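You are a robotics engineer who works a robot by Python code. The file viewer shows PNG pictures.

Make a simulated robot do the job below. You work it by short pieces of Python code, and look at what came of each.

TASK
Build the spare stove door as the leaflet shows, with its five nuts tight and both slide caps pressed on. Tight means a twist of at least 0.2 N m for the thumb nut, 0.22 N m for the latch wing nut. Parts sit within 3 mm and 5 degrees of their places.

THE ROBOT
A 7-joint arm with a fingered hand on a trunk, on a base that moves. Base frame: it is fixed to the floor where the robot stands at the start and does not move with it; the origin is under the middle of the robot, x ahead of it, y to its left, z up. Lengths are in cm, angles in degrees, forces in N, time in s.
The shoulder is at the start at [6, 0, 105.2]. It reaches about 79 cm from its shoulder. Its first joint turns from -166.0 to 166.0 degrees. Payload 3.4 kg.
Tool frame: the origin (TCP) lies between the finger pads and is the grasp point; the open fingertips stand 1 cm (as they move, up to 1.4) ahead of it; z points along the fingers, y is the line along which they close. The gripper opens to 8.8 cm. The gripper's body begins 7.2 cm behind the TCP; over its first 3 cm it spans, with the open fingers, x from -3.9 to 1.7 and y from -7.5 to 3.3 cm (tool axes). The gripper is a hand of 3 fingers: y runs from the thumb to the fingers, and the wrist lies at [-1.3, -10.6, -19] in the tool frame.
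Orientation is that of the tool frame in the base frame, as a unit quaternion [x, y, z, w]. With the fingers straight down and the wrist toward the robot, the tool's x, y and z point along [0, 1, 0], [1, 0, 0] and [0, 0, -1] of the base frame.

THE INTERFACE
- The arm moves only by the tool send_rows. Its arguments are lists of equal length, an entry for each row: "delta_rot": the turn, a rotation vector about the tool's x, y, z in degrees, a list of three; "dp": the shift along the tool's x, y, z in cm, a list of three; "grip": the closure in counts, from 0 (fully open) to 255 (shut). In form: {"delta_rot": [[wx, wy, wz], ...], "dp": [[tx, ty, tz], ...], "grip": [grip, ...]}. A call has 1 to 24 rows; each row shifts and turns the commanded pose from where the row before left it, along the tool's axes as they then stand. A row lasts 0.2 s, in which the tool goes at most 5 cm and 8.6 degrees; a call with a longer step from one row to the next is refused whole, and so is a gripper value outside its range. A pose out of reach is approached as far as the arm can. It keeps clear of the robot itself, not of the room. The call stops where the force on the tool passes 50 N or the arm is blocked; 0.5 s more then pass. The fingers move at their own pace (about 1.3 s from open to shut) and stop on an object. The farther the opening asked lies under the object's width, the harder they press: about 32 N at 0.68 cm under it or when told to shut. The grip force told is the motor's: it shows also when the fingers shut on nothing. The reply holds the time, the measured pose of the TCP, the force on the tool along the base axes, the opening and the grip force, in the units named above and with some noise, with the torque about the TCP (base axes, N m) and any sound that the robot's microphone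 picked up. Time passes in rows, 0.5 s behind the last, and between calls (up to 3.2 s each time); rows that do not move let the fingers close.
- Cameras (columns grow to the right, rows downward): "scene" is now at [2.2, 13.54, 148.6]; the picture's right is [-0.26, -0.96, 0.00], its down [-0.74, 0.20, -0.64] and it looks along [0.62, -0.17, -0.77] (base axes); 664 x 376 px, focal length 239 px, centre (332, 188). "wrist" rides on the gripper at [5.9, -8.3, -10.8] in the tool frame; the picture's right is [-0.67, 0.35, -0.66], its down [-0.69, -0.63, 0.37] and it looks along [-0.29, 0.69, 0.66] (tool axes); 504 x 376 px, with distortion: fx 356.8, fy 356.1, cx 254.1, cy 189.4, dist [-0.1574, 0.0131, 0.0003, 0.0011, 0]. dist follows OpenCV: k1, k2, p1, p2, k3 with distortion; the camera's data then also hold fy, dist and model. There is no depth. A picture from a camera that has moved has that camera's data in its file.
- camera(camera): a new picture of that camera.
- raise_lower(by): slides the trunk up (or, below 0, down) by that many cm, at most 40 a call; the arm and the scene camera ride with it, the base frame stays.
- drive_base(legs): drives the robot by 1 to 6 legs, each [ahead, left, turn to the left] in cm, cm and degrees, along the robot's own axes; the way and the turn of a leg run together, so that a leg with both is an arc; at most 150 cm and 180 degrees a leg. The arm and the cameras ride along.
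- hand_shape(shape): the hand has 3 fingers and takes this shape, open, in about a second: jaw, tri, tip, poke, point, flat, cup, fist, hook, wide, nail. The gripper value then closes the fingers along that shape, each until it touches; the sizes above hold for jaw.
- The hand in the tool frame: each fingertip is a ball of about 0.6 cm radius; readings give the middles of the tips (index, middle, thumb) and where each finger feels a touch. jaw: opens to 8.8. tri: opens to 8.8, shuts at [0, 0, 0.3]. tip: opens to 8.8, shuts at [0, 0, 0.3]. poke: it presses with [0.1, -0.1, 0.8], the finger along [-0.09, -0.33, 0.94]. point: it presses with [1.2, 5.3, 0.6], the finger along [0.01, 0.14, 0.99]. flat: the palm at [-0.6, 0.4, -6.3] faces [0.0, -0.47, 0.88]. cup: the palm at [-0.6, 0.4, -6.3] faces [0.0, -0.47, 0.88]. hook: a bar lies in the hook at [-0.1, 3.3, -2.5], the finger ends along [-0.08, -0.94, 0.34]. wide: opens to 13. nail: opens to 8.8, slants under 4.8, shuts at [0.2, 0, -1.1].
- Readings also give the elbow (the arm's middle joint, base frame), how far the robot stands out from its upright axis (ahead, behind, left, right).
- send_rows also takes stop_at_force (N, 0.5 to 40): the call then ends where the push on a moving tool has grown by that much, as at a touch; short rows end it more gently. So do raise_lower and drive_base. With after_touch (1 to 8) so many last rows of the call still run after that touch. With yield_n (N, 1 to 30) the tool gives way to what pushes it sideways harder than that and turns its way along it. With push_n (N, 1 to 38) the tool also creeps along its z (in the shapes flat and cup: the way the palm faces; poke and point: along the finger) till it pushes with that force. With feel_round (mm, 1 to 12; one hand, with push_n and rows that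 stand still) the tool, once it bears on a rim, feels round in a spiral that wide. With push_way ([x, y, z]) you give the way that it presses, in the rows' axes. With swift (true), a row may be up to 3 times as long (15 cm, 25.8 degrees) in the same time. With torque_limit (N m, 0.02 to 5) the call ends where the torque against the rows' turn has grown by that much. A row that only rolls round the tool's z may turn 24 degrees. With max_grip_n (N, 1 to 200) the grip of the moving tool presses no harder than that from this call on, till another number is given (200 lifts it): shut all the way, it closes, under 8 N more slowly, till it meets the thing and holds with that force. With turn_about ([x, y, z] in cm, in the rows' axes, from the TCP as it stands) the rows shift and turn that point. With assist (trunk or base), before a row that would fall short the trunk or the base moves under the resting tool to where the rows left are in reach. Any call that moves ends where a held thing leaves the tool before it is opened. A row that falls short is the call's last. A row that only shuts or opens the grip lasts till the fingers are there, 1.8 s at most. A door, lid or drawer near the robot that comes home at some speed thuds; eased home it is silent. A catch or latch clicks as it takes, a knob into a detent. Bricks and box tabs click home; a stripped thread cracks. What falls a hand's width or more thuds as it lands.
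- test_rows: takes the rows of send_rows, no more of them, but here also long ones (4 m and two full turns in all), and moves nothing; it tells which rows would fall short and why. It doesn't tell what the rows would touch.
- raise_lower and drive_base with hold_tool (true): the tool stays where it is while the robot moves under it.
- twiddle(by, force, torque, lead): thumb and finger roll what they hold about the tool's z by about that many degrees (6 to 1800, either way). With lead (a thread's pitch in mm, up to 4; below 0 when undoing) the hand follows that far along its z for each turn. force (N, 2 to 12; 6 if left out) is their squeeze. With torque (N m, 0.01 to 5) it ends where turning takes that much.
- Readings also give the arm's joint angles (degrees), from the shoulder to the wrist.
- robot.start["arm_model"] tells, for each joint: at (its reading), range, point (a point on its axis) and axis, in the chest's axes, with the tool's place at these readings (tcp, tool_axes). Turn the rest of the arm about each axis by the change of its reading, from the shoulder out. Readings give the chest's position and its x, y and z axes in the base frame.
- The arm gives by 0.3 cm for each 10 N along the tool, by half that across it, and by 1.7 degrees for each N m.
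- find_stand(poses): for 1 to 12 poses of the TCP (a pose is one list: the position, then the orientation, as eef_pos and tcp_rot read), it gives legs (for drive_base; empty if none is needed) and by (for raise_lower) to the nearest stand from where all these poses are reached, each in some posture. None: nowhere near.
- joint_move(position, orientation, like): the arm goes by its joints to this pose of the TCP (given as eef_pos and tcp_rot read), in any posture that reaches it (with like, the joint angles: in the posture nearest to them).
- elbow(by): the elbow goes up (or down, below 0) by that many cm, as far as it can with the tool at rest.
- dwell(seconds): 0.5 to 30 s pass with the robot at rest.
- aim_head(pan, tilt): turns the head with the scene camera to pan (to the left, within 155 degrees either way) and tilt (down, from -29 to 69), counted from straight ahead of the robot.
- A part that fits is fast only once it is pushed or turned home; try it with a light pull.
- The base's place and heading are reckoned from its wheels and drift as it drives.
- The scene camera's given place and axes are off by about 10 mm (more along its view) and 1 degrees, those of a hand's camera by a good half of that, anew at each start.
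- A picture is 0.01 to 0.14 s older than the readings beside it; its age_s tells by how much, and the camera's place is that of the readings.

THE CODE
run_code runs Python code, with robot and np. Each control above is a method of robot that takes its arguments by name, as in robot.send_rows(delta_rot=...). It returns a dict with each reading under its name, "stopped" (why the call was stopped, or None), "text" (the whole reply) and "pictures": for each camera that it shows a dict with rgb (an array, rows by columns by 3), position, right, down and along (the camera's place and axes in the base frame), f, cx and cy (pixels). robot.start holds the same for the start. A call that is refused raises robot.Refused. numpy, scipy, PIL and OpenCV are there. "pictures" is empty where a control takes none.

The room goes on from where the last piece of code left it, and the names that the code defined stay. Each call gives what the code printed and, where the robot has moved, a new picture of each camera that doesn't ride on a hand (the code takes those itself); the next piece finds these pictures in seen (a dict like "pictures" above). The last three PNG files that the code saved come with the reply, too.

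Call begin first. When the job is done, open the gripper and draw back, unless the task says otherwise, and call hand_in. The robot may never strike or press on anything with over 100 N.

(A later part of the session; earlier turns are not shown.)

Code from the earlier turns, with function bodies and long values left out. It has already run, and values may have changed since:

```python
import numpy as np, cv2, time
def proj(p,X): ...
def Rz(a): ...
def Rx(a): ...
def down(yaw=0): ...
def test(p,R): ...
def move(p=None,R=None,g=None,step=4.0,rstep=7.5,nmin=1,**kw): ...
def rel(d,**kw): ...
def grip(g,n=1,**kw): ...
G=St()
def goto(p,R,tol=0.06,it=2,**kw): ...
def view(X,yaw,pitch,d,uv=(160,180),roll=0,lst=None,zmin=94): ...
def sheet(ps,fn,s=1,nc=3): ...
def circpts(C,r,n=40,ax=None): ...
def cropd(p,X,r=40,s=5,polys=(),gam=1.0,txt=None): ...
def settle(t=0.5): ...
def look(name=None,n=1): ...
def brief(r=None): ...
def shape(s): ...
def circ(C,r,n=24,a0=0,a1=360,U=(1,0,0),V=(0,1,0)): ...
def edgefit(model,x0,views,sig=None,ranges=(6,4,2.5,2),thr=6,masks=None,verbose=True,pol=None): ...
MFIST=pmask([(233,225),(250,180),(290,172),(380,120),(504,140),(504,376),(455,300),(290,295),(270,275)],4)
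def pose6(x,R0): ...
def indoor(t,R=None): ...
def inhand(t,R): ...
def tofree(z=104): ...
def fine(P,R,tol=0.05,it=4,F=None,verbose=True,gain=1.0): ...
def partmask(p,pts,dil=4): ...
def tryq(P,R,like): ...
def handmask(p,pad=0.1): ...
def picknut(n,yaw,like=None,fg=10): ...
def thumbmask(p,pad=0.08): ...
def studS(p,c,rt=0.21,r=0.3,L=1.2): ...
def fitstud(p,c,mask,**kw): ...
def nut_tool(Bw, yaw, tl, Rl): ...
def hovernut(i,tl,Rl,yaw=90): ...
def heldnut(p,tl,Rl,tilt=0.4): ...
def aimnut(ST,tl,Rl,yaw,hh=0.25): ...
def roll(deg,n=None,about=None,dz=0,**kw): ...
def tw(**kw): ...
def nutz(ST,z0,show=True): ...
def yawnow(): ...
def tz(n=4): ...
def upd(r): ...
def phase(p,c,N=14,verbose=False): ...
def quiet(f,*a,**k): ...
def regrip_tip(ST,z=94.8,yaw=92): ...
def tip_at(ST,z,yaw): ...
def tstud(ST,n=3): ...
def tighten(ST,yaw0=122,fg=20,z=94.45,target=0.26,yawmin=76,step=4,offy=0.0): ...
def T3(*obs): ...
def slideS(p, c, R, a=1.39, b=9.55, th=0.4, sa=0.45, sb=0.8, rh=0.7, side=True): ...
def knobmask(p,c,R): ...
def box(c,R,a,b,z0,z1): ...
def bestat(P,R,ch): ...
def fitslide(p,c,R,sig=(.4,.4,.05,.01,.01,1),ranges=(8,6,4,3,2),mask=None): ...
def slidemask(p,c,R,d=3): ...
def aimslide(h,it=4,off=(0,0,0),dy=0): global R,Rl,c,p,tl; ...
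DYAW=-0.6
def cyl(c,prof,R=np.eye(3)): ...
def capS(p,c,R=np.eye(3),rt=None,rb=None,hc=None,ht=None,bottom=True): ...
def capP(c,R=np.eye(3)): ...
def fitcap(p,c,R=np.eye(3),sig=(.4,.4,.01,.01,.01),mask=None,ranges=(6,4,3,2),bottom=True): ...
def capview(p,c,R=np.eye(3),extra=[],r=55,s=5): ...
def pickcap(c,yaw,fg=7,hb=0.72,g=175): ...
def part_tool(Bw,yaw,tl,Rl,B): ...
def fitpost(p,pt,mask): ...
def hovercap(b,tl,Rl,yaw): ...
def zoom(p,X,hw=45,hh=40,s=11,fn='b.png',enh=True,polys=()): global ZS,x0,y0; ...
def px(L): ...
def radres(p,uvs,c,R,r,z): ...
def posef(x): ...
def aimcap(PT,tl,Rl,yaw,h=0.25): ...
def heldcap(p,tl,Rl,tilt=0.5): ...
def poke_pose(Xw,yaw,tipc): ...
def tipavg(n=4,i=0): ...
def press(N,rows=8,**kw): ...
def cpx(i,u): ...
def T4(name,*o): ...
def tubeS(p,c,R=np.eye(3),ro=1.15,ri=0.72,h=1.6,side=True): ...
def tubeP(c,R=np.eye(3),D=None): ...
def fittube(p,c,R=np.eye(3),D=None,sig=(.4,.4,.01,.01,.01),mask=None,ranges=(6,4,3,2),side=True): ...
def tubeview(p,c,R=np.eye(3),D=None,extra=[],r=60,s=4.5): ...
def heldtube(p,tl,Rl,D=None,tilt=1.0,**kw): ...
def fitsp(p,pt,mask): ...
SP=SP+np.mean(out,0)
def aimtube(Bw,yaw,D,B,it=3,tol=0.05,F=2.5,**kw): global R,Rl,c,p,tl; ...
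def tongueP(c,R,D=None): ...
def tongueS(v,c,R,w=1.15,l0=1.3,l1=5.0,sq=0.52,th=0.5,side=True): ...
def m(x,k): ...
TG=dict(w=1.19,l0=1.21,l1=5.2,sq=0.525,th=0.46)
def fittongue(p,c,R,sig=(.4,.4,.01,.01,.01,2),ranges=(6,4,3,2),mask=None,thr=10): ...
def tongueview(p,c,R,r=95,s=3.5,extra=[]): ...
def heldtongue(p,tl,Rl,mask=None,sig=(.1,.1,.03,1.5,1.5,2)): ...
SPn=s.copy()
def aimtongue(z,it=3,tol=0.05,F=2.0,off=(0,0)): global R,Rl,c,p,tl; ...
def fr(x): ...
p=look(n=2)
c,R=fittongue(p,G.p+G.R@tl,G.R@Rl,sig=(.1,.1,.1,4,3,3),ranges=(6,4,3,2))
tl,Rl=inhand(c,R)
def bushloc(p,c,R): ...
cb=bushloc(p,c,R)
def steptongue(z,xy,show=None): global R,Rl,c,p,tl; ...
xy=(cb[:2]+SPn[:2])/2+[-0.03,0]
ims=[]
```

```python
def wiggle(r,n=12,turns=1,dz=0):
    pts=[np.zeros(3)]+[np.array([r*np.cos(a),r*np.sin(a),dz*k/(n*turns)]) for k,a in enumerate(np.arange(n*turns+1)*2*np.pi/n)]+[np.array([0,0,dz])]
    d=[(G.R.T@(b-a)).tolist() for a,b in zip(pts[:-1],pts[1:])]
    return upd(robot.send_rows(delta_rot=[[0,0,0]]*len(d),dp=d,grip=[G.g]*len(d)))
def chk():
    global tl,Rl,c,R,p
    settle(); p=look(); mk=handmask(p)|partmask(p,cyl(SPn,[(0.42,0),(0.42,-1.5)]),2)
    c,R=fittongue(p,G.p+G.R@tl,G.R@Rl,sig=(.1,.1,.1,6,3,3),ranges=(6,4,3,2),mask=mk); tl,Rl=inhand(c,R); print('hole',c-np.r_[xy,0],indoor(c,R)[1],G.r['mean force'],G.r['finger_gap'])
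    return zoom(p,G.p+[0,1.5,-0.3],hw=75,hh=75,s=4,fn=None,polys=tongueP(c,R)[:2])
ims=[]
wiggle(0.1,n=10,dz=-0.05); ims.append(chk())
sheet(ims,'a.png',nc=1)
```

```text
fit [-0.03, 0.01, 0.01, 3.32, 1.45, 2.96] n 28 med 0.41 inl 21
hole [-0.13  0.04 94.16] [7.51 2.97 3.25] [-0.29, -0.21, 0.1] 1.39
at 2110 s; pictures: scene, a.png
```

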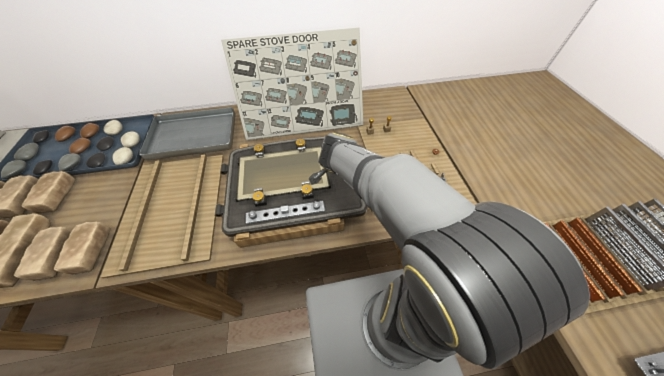

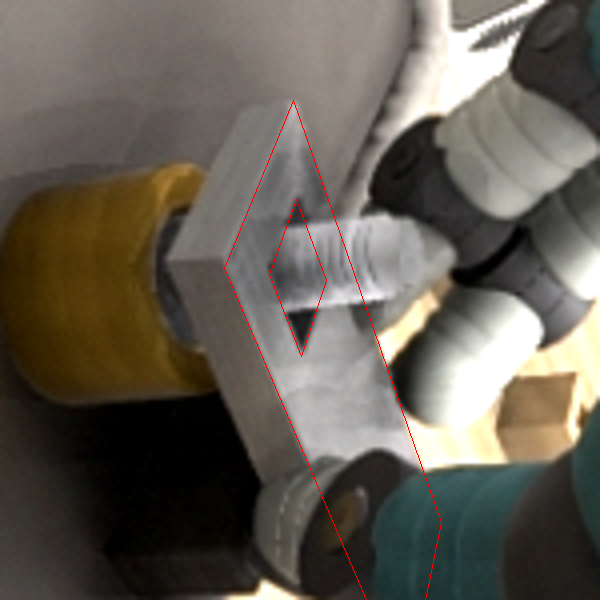

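```python
Rn=Rz(-2.8); Pn=c+Rn@(G.p-c)+[0.1,-0.03,0]
move(Pn,Rn@G.R,step=0.1,rstep=1); a=chk()
grip(150); settle(); rel([0,0,3.5],step=0.6)
move(G.p+[0,0,4],down(10),step=1.5,rstep=5); shape('fist')
LV2=[]
view(SP-[0,0.8,1.5],10,25,18,uv=(160,180),lst=LV2,zmin=97)
view(SP-[0,0.8,1.5],55,0,18,uv=(160,180),lst=LV2,zmin=96.5)
view(SP-[0,0.8,1.5],-30,0,18,uv=(160,180),lst=LV2,zmin=96.5)
sheet([cropd(v,SP-[0,1.5,1.7],80,3.7,[],0.8) for v in LV2],'a.png',nc=3)
```

```text
fit [-0.0, 0.04, 0.0, 0.12, -0.09, 1.38] n 24 med 0.4 inl 17
hole [-0.06  0.01 94.19] [7.74 2.75 1.77] [-1.25, 1.43, -0.38] 1.39
0 [57.65 -6.52 93.83] 10 25 [ 57.73 -10.83  98.08] [11.0, 9.6, 8.6, 95.5, 1.4, 63.4, -12.7]
1 [57.65 -6.52 93.83] 55 0 [ 59.98 -10.73  97.55] [25.0, 10.0, 11.0, 101.1, 38.0, 59.8, -85.3]
2 [57.65 -6.52 93.83] -30 0 [53.53 -9.   97.37] [48.5, -26.0, 50.3, 128.1, -0.7, 37.6, 35.0]
at 2127 s; pictures: scene, a.png
```

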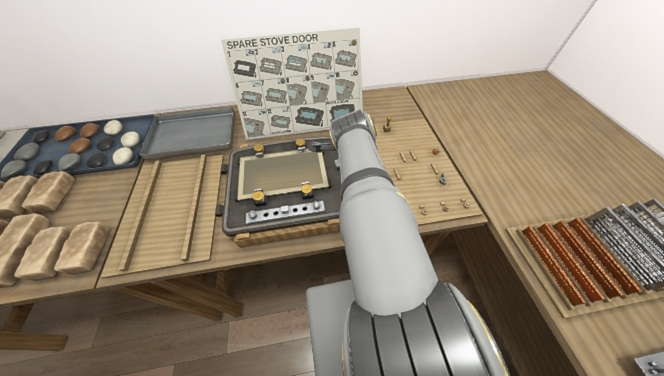

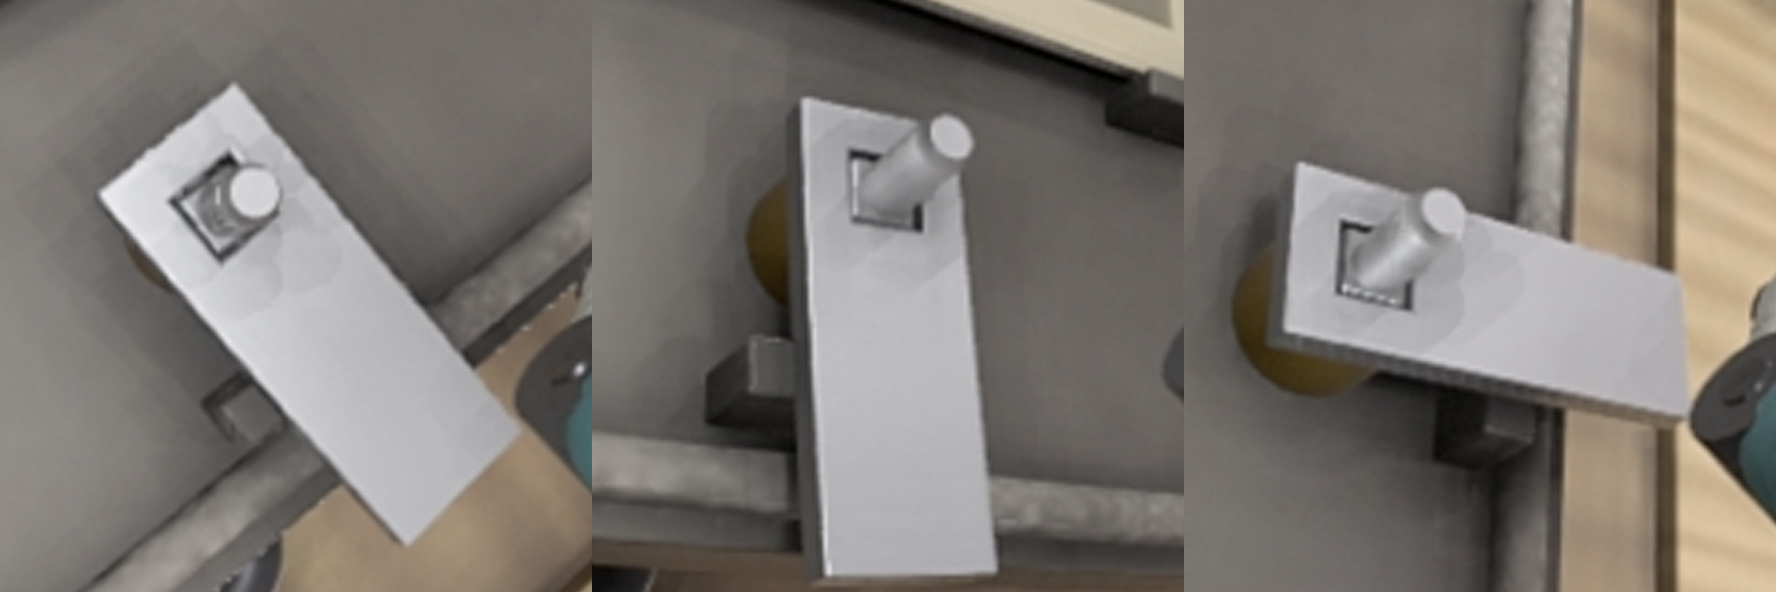

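```python
vs=LV2; c0=np.r_[SPn[:2],93.47]; R0=Rz(DYAW+2)
mk=[MFIST|partmask(v,cyl(SPn,[(0.42,0),(0.55,-1.9)]),2) for v in vs]
x=edgefit(lambda x,k:tongueS(R0.T@(vs[k]['position']-c0),c0+x[:3],pose6(x,R0),**TG),np.zeros(6),vs,masks=mk,thr=10,ranges=(6,4,3,2),sig=[.3,.3,.3,3,3,4])
c=c0+x[:3]; R=pose6(x,R0); print(c,indoor(c,R))
x=edgefit(lambda x,k:circ(SPn+x,0.29,20),np.zeros(3),vs,masks=[MFIST]*3,thr=10,ranges=(3,2),sig=[.3]*3); print('tip',SPn+x,'tongue below tip',SPn[2]+x[2]-c[2])
sheet([cropd(v,SP-[0,1.5,1.7],80,3.7,tongueP(c,R),0.8) for v in LV2],'a.png',nc=3)
```

```text
fit [-0.08, 0.06, 0.13, 0.51, -0.77, 2.27] n 137 med 0.3 inl 129
[57.62 -5.68 93.6 ] (array([ -0.52, -15.9 ,  93.63]), array([ 0.51, -0.77,  4.27]))
fit [-0.09, 0.03, 0.05] n 60 med 0.18 inl 60
tip [57.61 -5.7  95.38] tongue below tip 1.7799340481208787
at 2127 s; pictures: a.png
```

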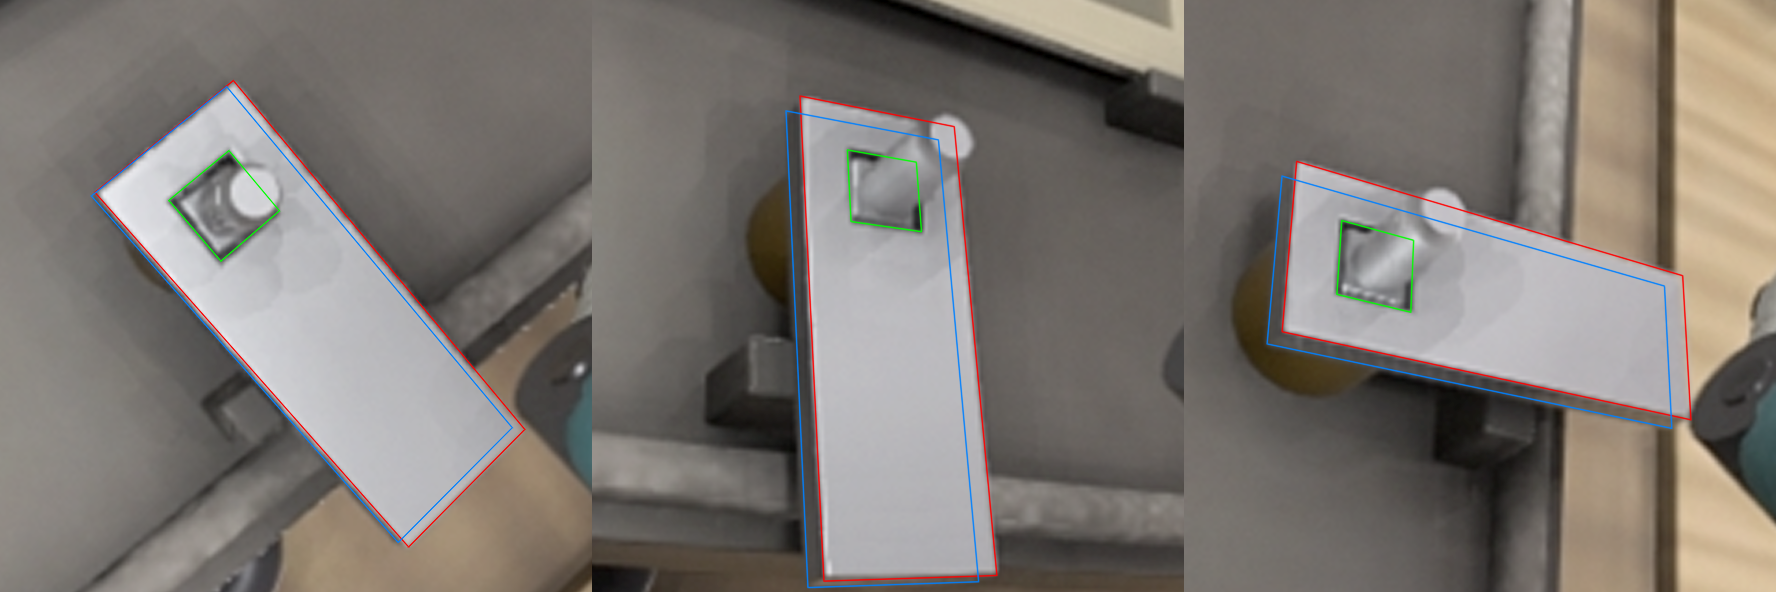

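```python
SPn=np.array([57.64,-5.71,95.36]); TGc=c.copy()
move(np.array([60.5,-10.2,99]),down(15),step=2); shape('poke'); print(G.q)
Rt=down(15); TC=np.array([0.17,0.0,0.3])
def ballto(B,**kw): return move(np.array(B)-Rt@TC,Rt,**kw)
ballto([60.3,-10.2,95],step=1.5); ballto([60.2,-10.2,93.4],step=0.4,stop_at_force=2); settle(); TC=tipavg(4); print(TC)
def tgchk():
    global c,R,p
    p=look(n=2); mk=partmask(p,cyl(SPn,[(0.42,0),(0.55,-1.9)]),2)|handmask(p)
    c,R=fittongue(p,c,R,sig=(.2,.2,.02,.3,.3,3),ranges=(6,4,3,2),mask=mk); print(indoor(c,R)); return tongueview(p,c,R,r=110,s=3)
a=tgchk()
ballto([59.5,-10.2,93.4],step=0.1,stop_at_force=2); settle(); print(G.p+G.R@TC,G.r.get('touch')); b=tgchk()
sheet([a,b],'a.png',nc=2)
```

```text
[ 29.1  -1.8  21.8 112.1  23.3  36.5 -36.2]
[0.22 0.01 0.23]
fit [0.0, -0.02, -0.04, -0.01, 0.04, 0.07] n 44 med 0.18 inl 38
(array([ -0.52, -15.92,  93.58]), array([ 0.5 , -0.73,  4.34]))
[ 59.35 -10.09  93.16] None
fit [-0.1, 0.06, -0.05, 0.02, 0.01, -4.56] n 43 med 0.16 inl 33
(array([ -0.45, -15.86,  93.53]), array([ 0.49, -0.74, -0.22]))
at 2139 s; pictures: scene, a.png
```

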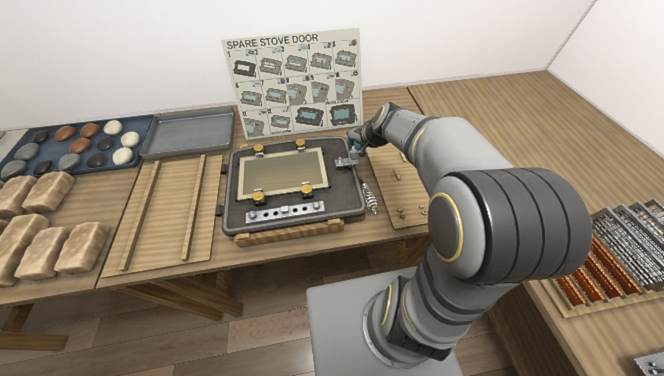

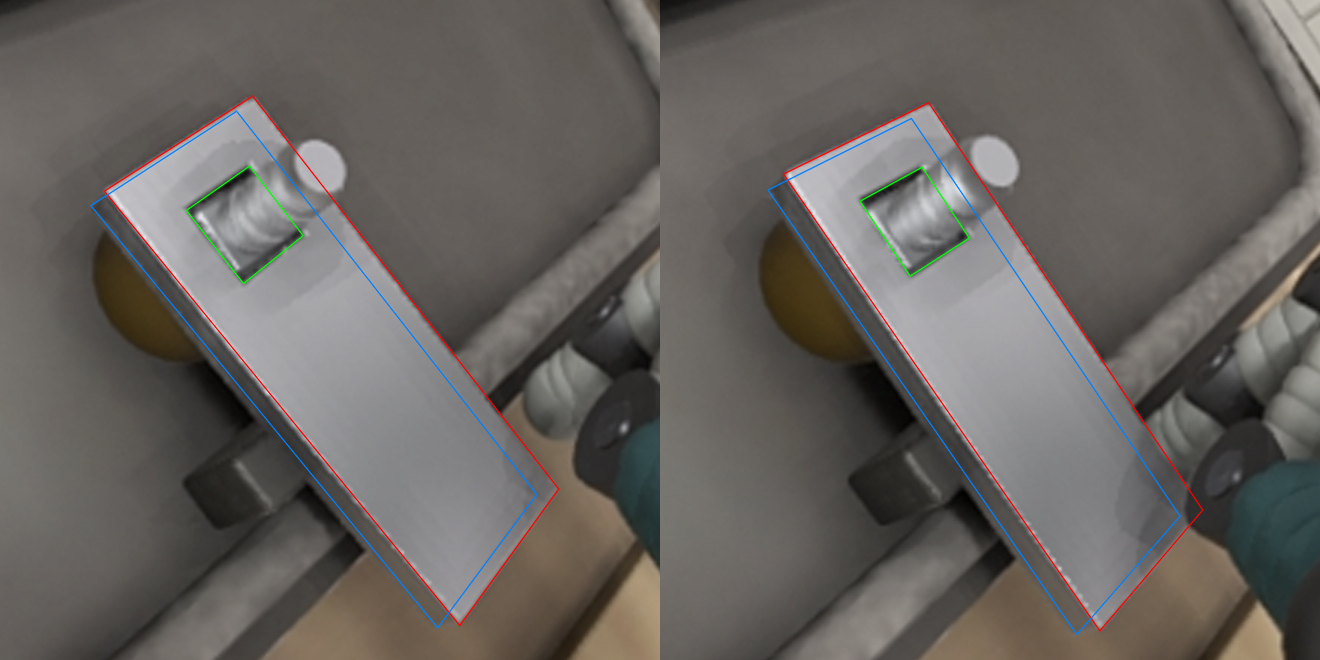

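```python
rel([0.8,0,0],step=0.3); rel([0,0,7],step=1.5); shape('fist')
move([60,-28,101],down(0),step=3.5)
WV=[]
wa=np.array([62.4,-38.35,86.6]); wn=np.array([51.15,-35.45,87.0])
view(wa,5,0,18,uv=(160,180),lst=WV,zmin=89.3)
view(wa,-50,0,18,uv=(160,180),lst=WV,zmin=89.3)
view(wa,-40,-18,19,uv=(160,180),lst=WV,zmin=89.3)
move(G.p+[0,0,3],G.R)
view(wn,-60,0,19,uv=(160,180),lst=WV,zmin=90)
view(wn,20,0,19,uv=(160,180),lst=WV,zmin=90)
view(wn,-20,20,18,uv=(160,180),lst=WV,zmin=90)
sheet([cropd(v,wa if np.linalg.norm(proj(v,wa)-[160,180])<20 else wn,50,5,[],0.8) for v in WV],'a.png',nc=3)
```

```text
0 [ 62.4  -38.35  86.6 ] 5 0 [ 60.54 -42.87  90.72] [53.9, 33.9, 9.1, 80.2, 32.5, 46.5, -70.2]
1 [ 62.4  -38.35  86.6 ] -50 0 [ 57.72 -39.36  90.01] [6.3, 19.2, -32.2, 107.1, 0.9, 20.3, 15.9]
2 [ 62.4  -38.35  86.6 ] -40 -18 [ 56.66 -39.05  90.05] [10.8, 10.9, -27.7, 125.4, -5.1, -10.0, 10.4]
3 [ 51.15 -35.45  87.  ] -60 0 [ 46.06 -35.07  91.3 ] [-68.2, 24.5, -112.7, 133.6, 26.5, 22.4, -0.3]
4 [ 51.15 -35.45  87.  ] 20 0 [ 49.71 -40.47  91.44] [-78.1, -31.6, -124.1, 98.4, 12.0, 51.0, -79.2]
5 [ 51.15 -35.45  87.  ] -20 20 [ 49.01 -39.02  91.11] [-89.5, -22.7, -127.8, 101.5, -14.9, 48.7, -14.0]
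at 2162 s; pictures: scene, a.png
```

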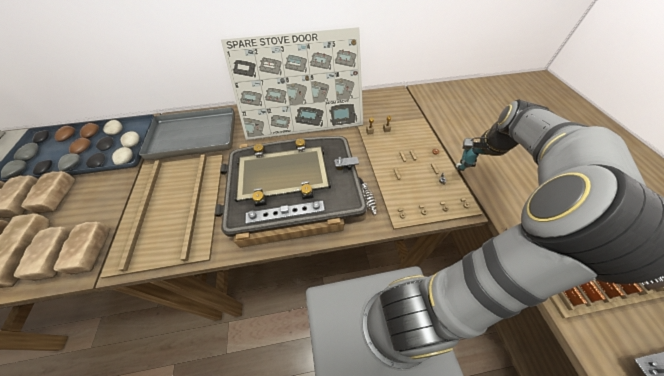

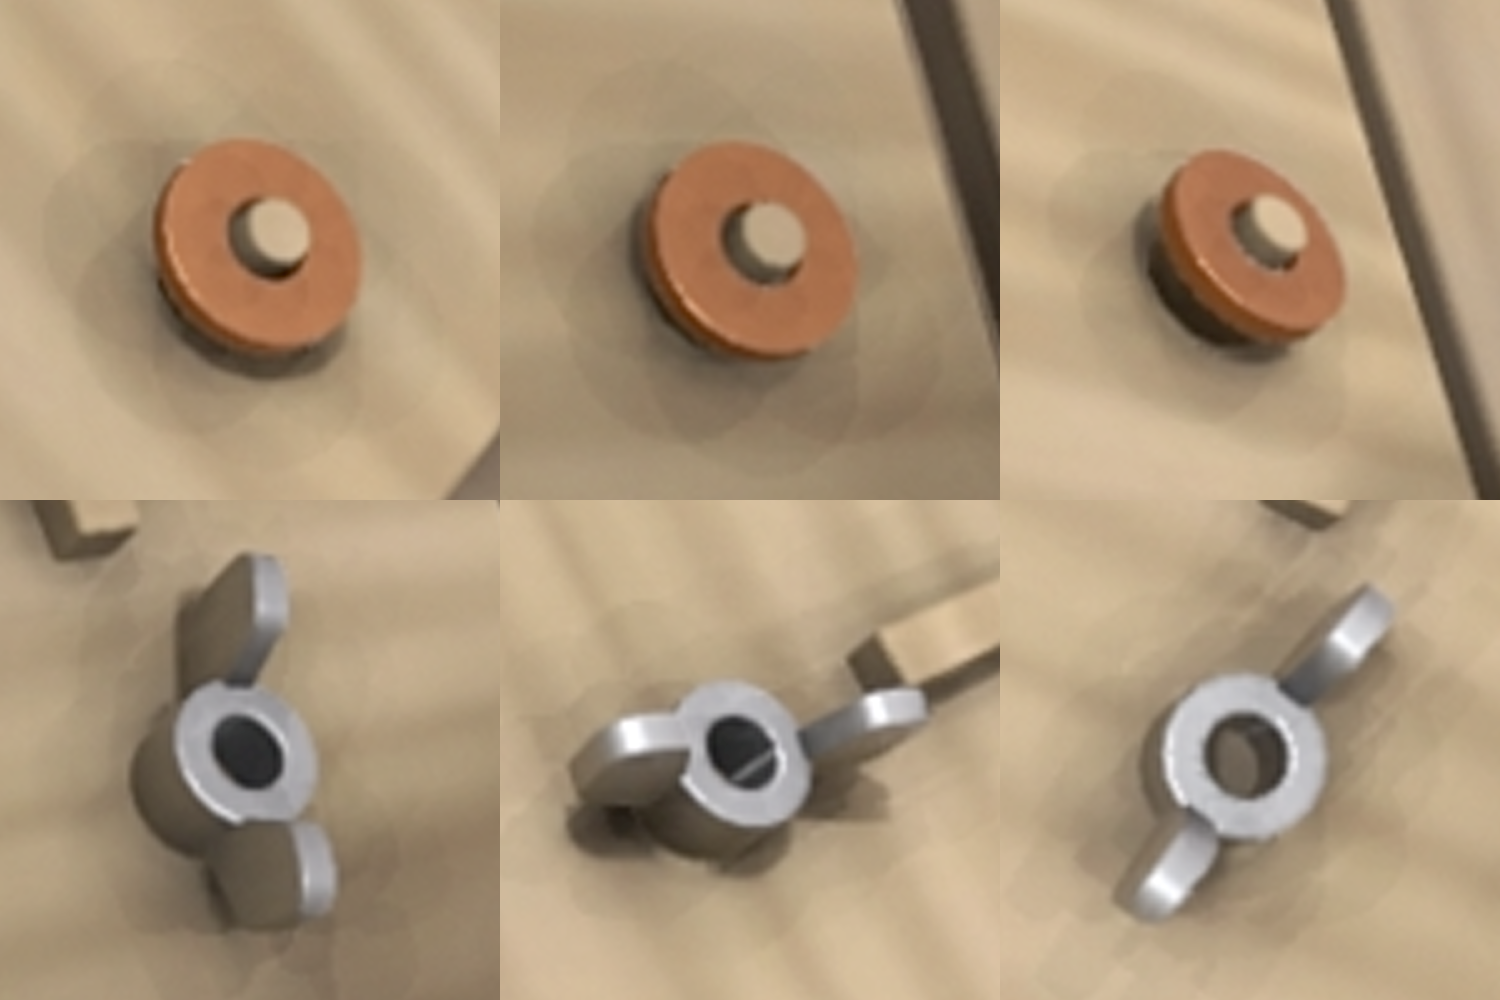

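```python
print(G.r['elbow']); tofree(105)
ok=tryq(np.array([57,-30,106.]),down(-20),np.array([30,5,0,100,10,45,-15.]))
vs=WV[:3]
pm=[MFIST|partmask(v,cyl(wa+[0,0,0.35],[(0.33,0),(0.33,-0.2)]),1) for v in vs]
x=edgefit(lambda x,k:tubeS(vs[k],wa+x[:3],np.eye(3),1.1+x[3],0.43+x[4],0.22+x[5]),np.zeros(6),vs,masks=pm,thr=10,ranges=(4,3,2,1.5),sig=[.3]*3+[.1]*3)
wa=wa+x[:3]; WA=dict(ro=1.1+x[3],ri=0.43+x[4],h=0.22+x[5]); print(wa,WA)
ims=[cropd(v,wa,36,7,tubeP(wa,D=WA),0.8) for v in vs]
vs=WV[3:]
x=edgefit(lambda x,k:np.concatenate([circ(wn+x[:3],0.8+x[3],24),circ(wn+x[:3],0.4+x[4],16)]),np.zeros(5),vs,masks=[MFIST]*3,thr=10,ranges=(4,3,2,1.5),sig=[.3]*3+[.1]*2)
wn=wn+x[:3]; WH=dict(ro=0.8+x[3],ri=0.4+x[4],h=wn[2]-85.88); print(wn,WH)
def wingP(c,R):
    prof=np.array([[0.7,0],[1.3,0.6],[1.75,0.75],[2.05,0.5],[2.05,-0.2],[1.6,-0.7],[0.75,-0.9]])
    return [np.array([[s*a,sy*0.19,b] for a,b in prof])@R.T+c for s in(1,-1) for sy in (1,-1)]
ims+=[cropd(v,wn,50,5.04,tubeP(wn,D=WH)+wingP(wn,Rz(-17)),0.8) for v in vs]
sheet(ims,'a.png',nc=3)
```

```text
[20.77, -22.35, 122.2]
want [ 31.  -3.  -1. 100.   9.  46. -15.] 0.0
p [ 57.01 -29.99 105.93] | ft_force: [0.7, -0.2, -0.1] | torque: [-0.01, 0.02, -0.01] | finger_gap: 8.05 | finger_force: 0.1 | fingertips: [[0.46, -0.47, -4.9], [-0.82, -0.6, -4.82], [1.52, 1.46, -1.75]] | joint angles: [11.5, -3.2, -18.8, 100.5, 6.9, 46.0, -13.2]
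fit [0.06, -0.04, 0.17, -0.01, -0.02, 0.41] n 118 med 0.5 inl 98
[ 62.46 -38.39  86.77] {'ro': np.float64(1.091994475311658), 'ri': np.float64(0.4115066806664279), 'h': np.float64(0.6270674743853645)}
fit [-0.04, 0.01, -0.06, 0.01, 0.02] n 116 med 0.25 inl 109
[ 51.11 -35.44  86.94] {'ro': np.float64(0.8096332961400934), 'ri': np.float64(0.4152514524014447), 'h': np.float64(1.0558722862646306)}
at 2167 s; pictures: scene, a.png
```

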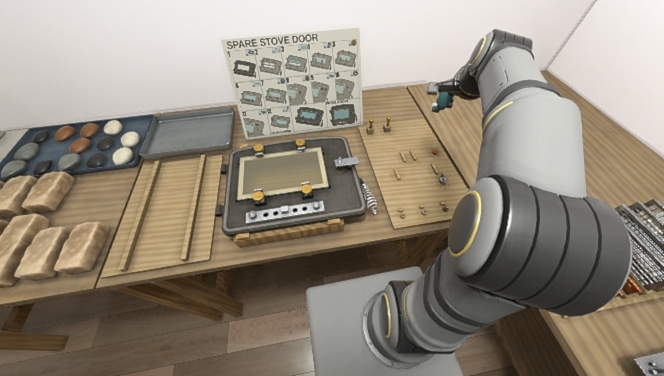

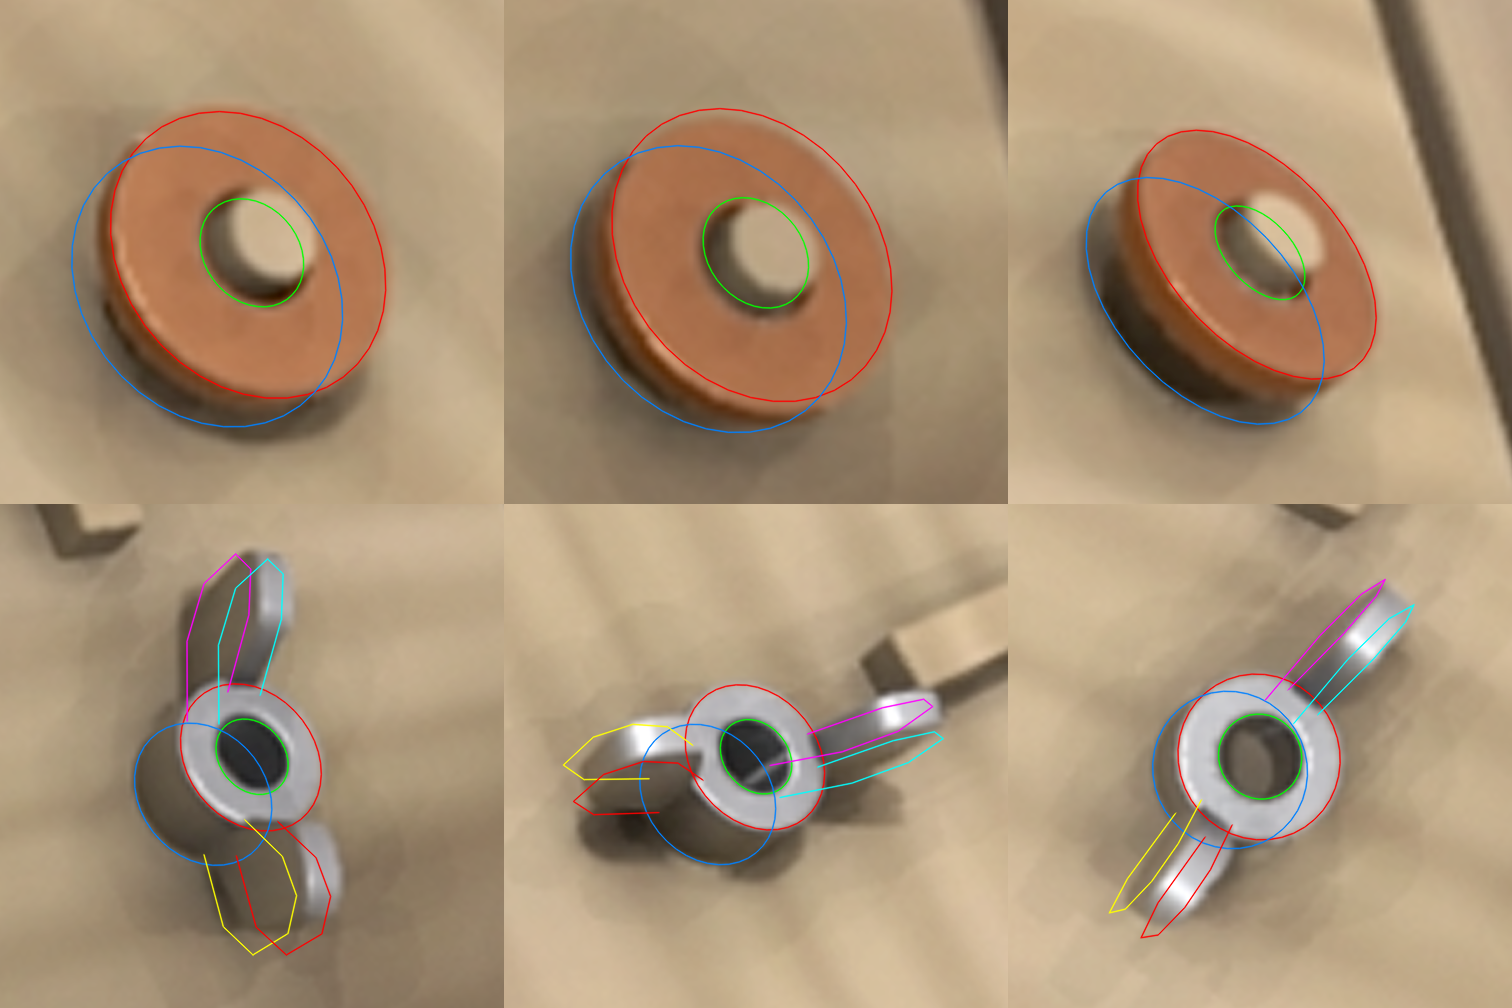

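```python
WA=dict(ro=1.10,ri=0.43,h=0.25); wa[2]=86.73
shape('tri'); Rt=down(-8)@Rx(-1.0)
c=wa.copy(); P=np.r_[c[:2],86.92]-Rt@np.array([0,0.03,0]); print(test(P,Rt)[:30])
grip(160); goto(P+[0,0,3],Rt,step=2.5,it=1); p=look(n=2); print(G.q)
pegm=lambda p,c: thumbmask(p)|partmask(p,cyl(c+[0,0,0.3],[(0.33,0),(0.33,-0.2)]),1)
c,_=fittube(p,c,D=WA,mask=pegm(p,c),side=False,ranges=(5,3,2)); a=tubeview(p,c,D=WA); P=np.r_[c[:2],86.92]-Rt@np.array([0,0.03,0])
r=move(P+[0,0,0.35],Rt,step=0.4,stop_at_force=2.5); settle(); fine(P+[0,0,0.3],Rt,it=2,tol=0.06,F=2.5)
r=rel([0,0,-0.5],step=0.08,stop_at_force=1.5); settle(); brief()
p=look(); c,_=fittube(p,c,D=WA,mask=pegm(p,c),side=False,ranges=(4,3,2)); print('in tool',G.R.T@(c-G.p),c)
for f in G.r['fingertips']: print(G.p+G.R@np.array(f)-c)
sheet([a,tubeview(p,c,D=WA)],'a.png',nc=2)
```

```text
every row is in reach
fingerti
[ 29.2  27.3 -13.6  92.7  46.2  35.3 -63.6]
fit [0.02, -0.0, -0.0, 0.0, 0.0] n 36 med 0.16 inl 35
fine 1 err [-0.03  0.09 -0.07] 0.24
STOPPED: stopped in row 6: the force on the tool changed by as much as was asked; the commanded pose now lies on the row's line, as far along as the tool got
p [ 62.41 -38.32  86.94] | ft_force: [0.9, 0.0, 2.0] | mean force: [0.93, 0.03, 2.0] | torque: [0.0, 0.04, -0.02] | finger_gap: 3.18 | finger_force: 0.1 | fingertips: [[0.67, 2.18, 0.34], [-0.8, 2.14, 0.29], [-0.05, -2.31, 0.28]] | touch: [-, -, [0.3, -2.64, 0.97]] | joint angles: [31.4, 29.7, -10.7, 94.8, 50.0, 31.5, -68.8]
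fit [0.07, -0.04, 0.0, -0.0, -0.0] n 35 med 0.36 inl 33
in tool [-0.09  0.16  0.21] [ 62.55 -38.44  86.73]
[ 2.11  0.47 -0.1 ]
[ 1.87 -0.98 -0.05]
[-2.44  0.38 -0.11]
at 2181 s; pictures: scene, a.png
```

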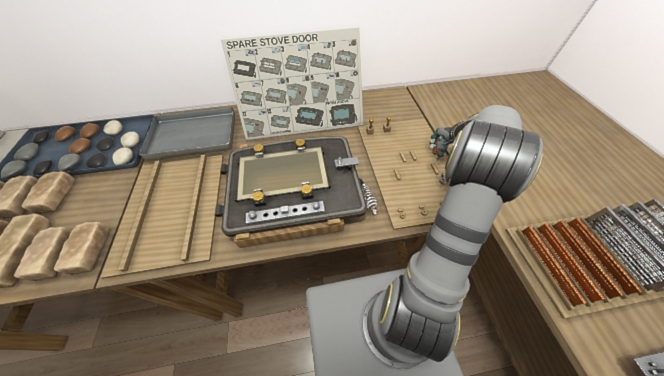

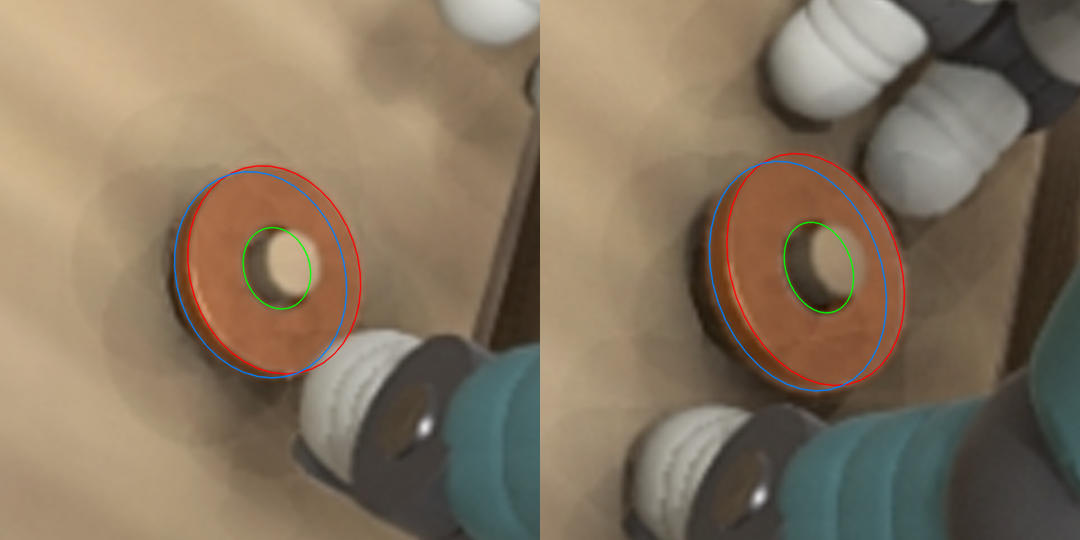

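```python
rel([0.05,-0.03,0.06]); settle()
grip(255,max_grip_n=4); brief()
p=look(); c,R=fittube(p,np.array([62.47,-38.39,86.79]),D=WA,sig=(.2,.2,.03,2,2),mask=pegm(p,c),side=False,ranges=(4,3,2)); b=tubeview(p,c,R,D=WA); tl,Rl=inhand(c,R); print(tl,Rl[:,2])
rel([0,0,1.2],step=0.25); upd(robot.dwell(seconds=2)); brief(); p=look(n=2); c,R=fittube(p,G.p+G.R@tl,G.R@Rl,D=WA,sig=(.1,.1,.05,5,5),ranges=(5,4,3,2),side=False); tl,Rl=inhand(c,R)
print('in hand',tl,Rl[:,2]); sheet([b,tubeview(p,c,R,D=WA)],'a.png',nc=2)
```

```text
p [ 62.34 -38.37  86.99] | ft_force: [0.1, -0.4, 0.8] | mean force: [0.32, 0.08, -0.11] | torque: [-0.03, 0.02, -0.02] | finger_gap: 1.6 | finger_force: 4.6 | fingertips: [[0.81, 1.22, 0.32], [-0.8, 1.31, 0.32], [-0.02, -1.54, 0.17]] | touch: [[0.48, 0.92, 0.33], [-0.45, 0.82, 0.27], [-0.07, -1.14, 0.31]] | joint angles: [31.5, 29.7, -10.7, 94.8, 50.1, 31.6, -68.9] | joints allow a turn about the tool's z of: [140.0, -80.0]
fit [-0.03, 0.02, -0.0, 0.0, 0.09] n 27 med 0.24 inl 26
[0.01 0.09 0.21] [ 0.    0.02 -1.  ]
p [ 62.3  -38.33  88.18] | ft_force: [0.3, -0.3, 0.1] | mean force: [0.05, 0.17, -0.05] | torque: [-0.01, -0.01, 0.01] | finger_gap: 1.53 | finger_force: 3.8 | fingertips: [[0.81, 1.22, 0.32], [-0.77, 1.27, 0.32], [0.0, -1.55, 0.34]] | touch: [[0.57, 0.87, 0.31], [-0.49, 0.85, 0.26], [-0.16, -1.15, 0.25]] | joint angles: [30.7, 28.5, -11.7, 94.3, 48.4, 33.0, -66.8]
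fit [-0.01, -0.0, 0.0, -0.43, 0.59] n 36 med 0.24 inl 34
in hand [0.01 0.09 0.2 ] [ 0.01  0.03 -1.  ]
at 2188 s; pictures: scene, a.png
```

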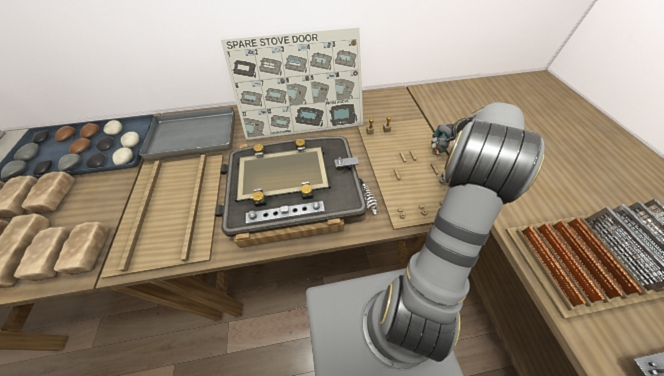

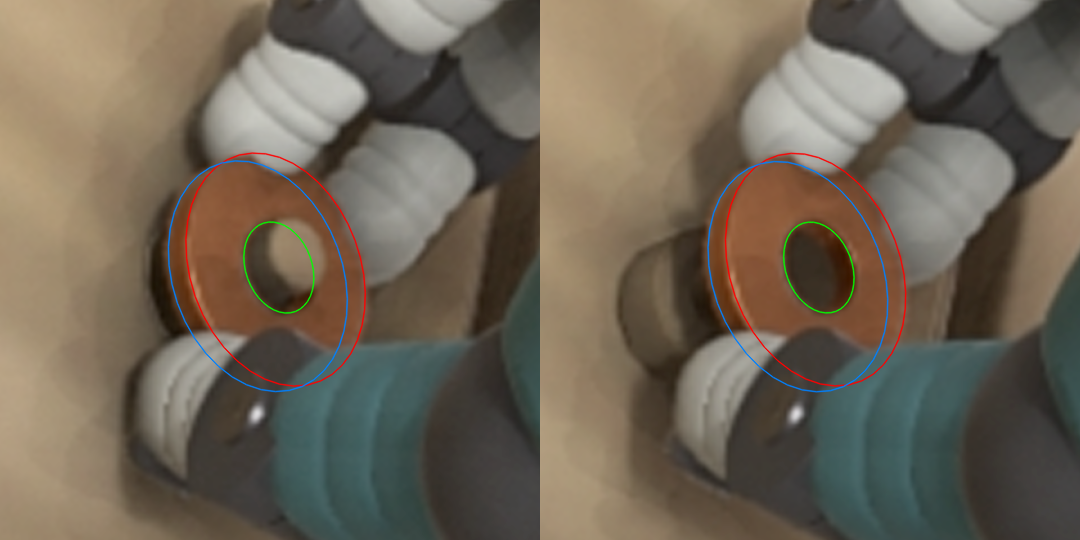

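```python
dv=(c-p['position']); dv/=np.linalg.norm(dv); tl=tl-0.07*(G.R.T@dv); print(tl)
WB=np.array([0,0,-0.25])
move(G.p+[0,0,11],G.R,step=1.5)
Pt,Rt=part_tool(SPn+[0,0,3.5],20,tl,Rl,WB); print(test(Pt,Rt)[:30]); move(Pt,Rt,step=1.5); print(G.q)
out=[];ims=[]
for yw in (5,65):
    Pt,Rt=part_tool(SPn+[0,0,1.9],yw,tl,Rl,WB); move(Pt,Rt,step=0.8,rstep=5); settle(); p=look(n=2); print(G.q)
    c,R,tl,Rl=heldtube(p,tl,Rl,D=WA,side=False); s=fitsp(p,SPn,handmask(p)|partmask(p,tubeP(c,R,WA),1)); out.append(s-SPn)
    ims.append(cropd(p,SPn+[0,0,0.8],85,4.5,tubeP(c,R,WA)+[circpts(s,0.29)],0.8))
sheet(ims,'a.png',nc=2); print(out); brief()
```

```text
[0.04 0.05 0.15]
every row is in reach
fingerti
[  4.1  -8.7   2.6 119.3  24.2  35.3 -36.4]
[  9.1  -9.7  12.2 122.9   6.5  28.2  -5.3]
fit [-0.07, -0.02, 0.0, -1.01, -0.2] n 36 med 0.25 inl 34
in hand [ 0.02 -0.03  0.15] [ 0.03  0.02 -1.  ]
fit [-0.07, 0.09, -0.0] n 12 med 0.15 inl 11
[  4.8   8.3  -5.5 103.3  43.1  65.4 -91.5]
fit [-0.03, 0.03, -0.0, -0.04, 2.4] n 36 med 0.23 inl 31
in hand [ 0.05 -0.01  0.15] [-0.01  0.04 -1.  ]
fit [-0.13, 0.14, 0.0] n 15 med 0.77 inl 9
[array([-0.07,  0.09, -0.  ]), array([-0.13,  0.14,  0.  ])]
p [57.77 -5.71 97.81] | ft_force: [-0.7, -0.1, 0.5] | mean force: [0.03, -0.1, 0.09] | torque: [0.0, -0.01, -0.02] | finger_gap: 1.41 | finger_force: 4.0 | fingertips: [[0.69, 1.22, 0.27], [-0.79, 1.28, 0.44], [0.1, -1.54, 0.3]] | touch: [[0.47, 0.93, 0.21], [-0.59, 0.96, 0.34], [0.06, -1.13, 0.32]] | joint angles: [4.8, 8.3, -5.5, 103.3, 43.1, 65.4, -91.5]
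at 2202 s; pictures: scene, a.png
```

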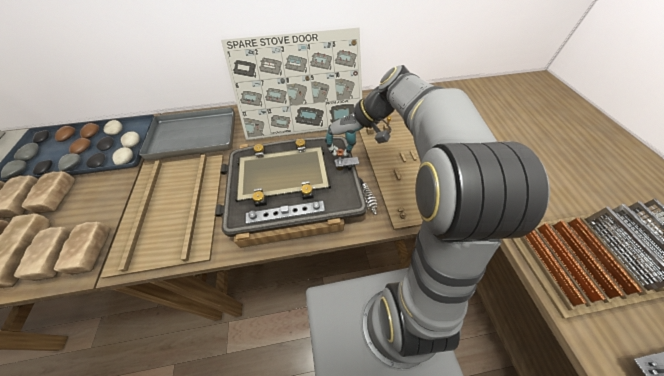

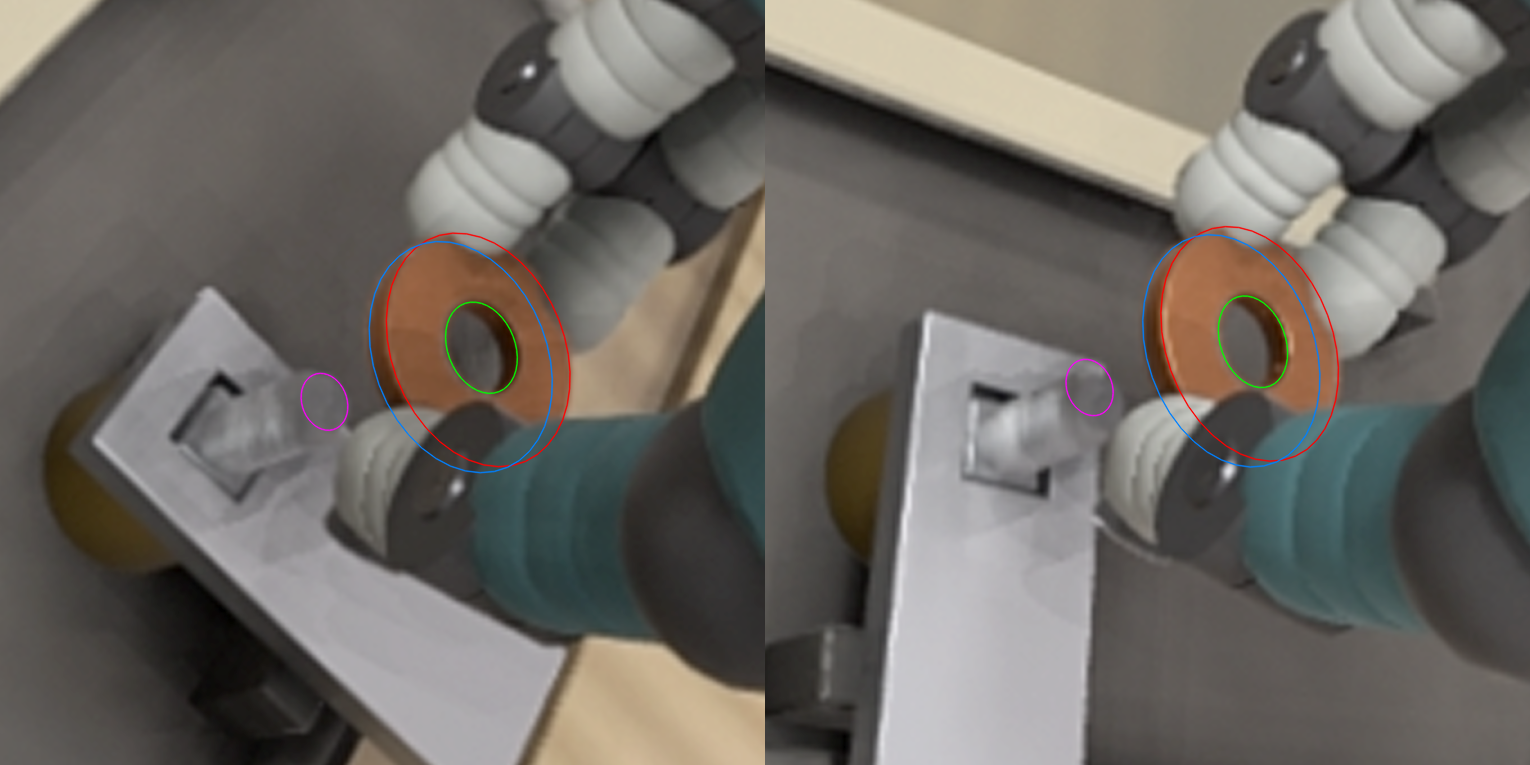

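```python
p=look(n=5); mk=handmask(p)|partmask(p,tubeP(c,R,WA),1)|partmask(p,cyl(SPn,[(0.42,0),(0.42,-1.8)]),2)
ct,Rtg=fittongue(p,np.r_[SPn[:2],93.57],Rz(DYAW),sig=(.2,.2,.005,.01,.01,2),ranges=(4,3,2),mask=mk); print(ct,indoor(ct,Rtg))
A=zoom(p,SPn-[0,0,0.7],hw=35,hh=30,s=12,fn=None); B=zoom(p,SPn-[0,0,0.7],hw=35,hh=30,s=12,fn=None,polys=[circpts(SPn,0.29),circpts(SPn-[0,0,0.12],0.4),circpts(np.r_[SPn[:2],93.55],0.4)])
sheet([A,B],'a.png',nc=2)
```

```text
fit [0.02, 0.03, 0.0, 0.0, -0.0, -0.46] n 34 med 0.14 inl 34
[57.68 -5.68 93.57] (array([ -0.47, -15.91,  93.6 ]), array([ 0.  , -0.  , -0.46]))
at 2203 s; pictures: scene, a.png
```

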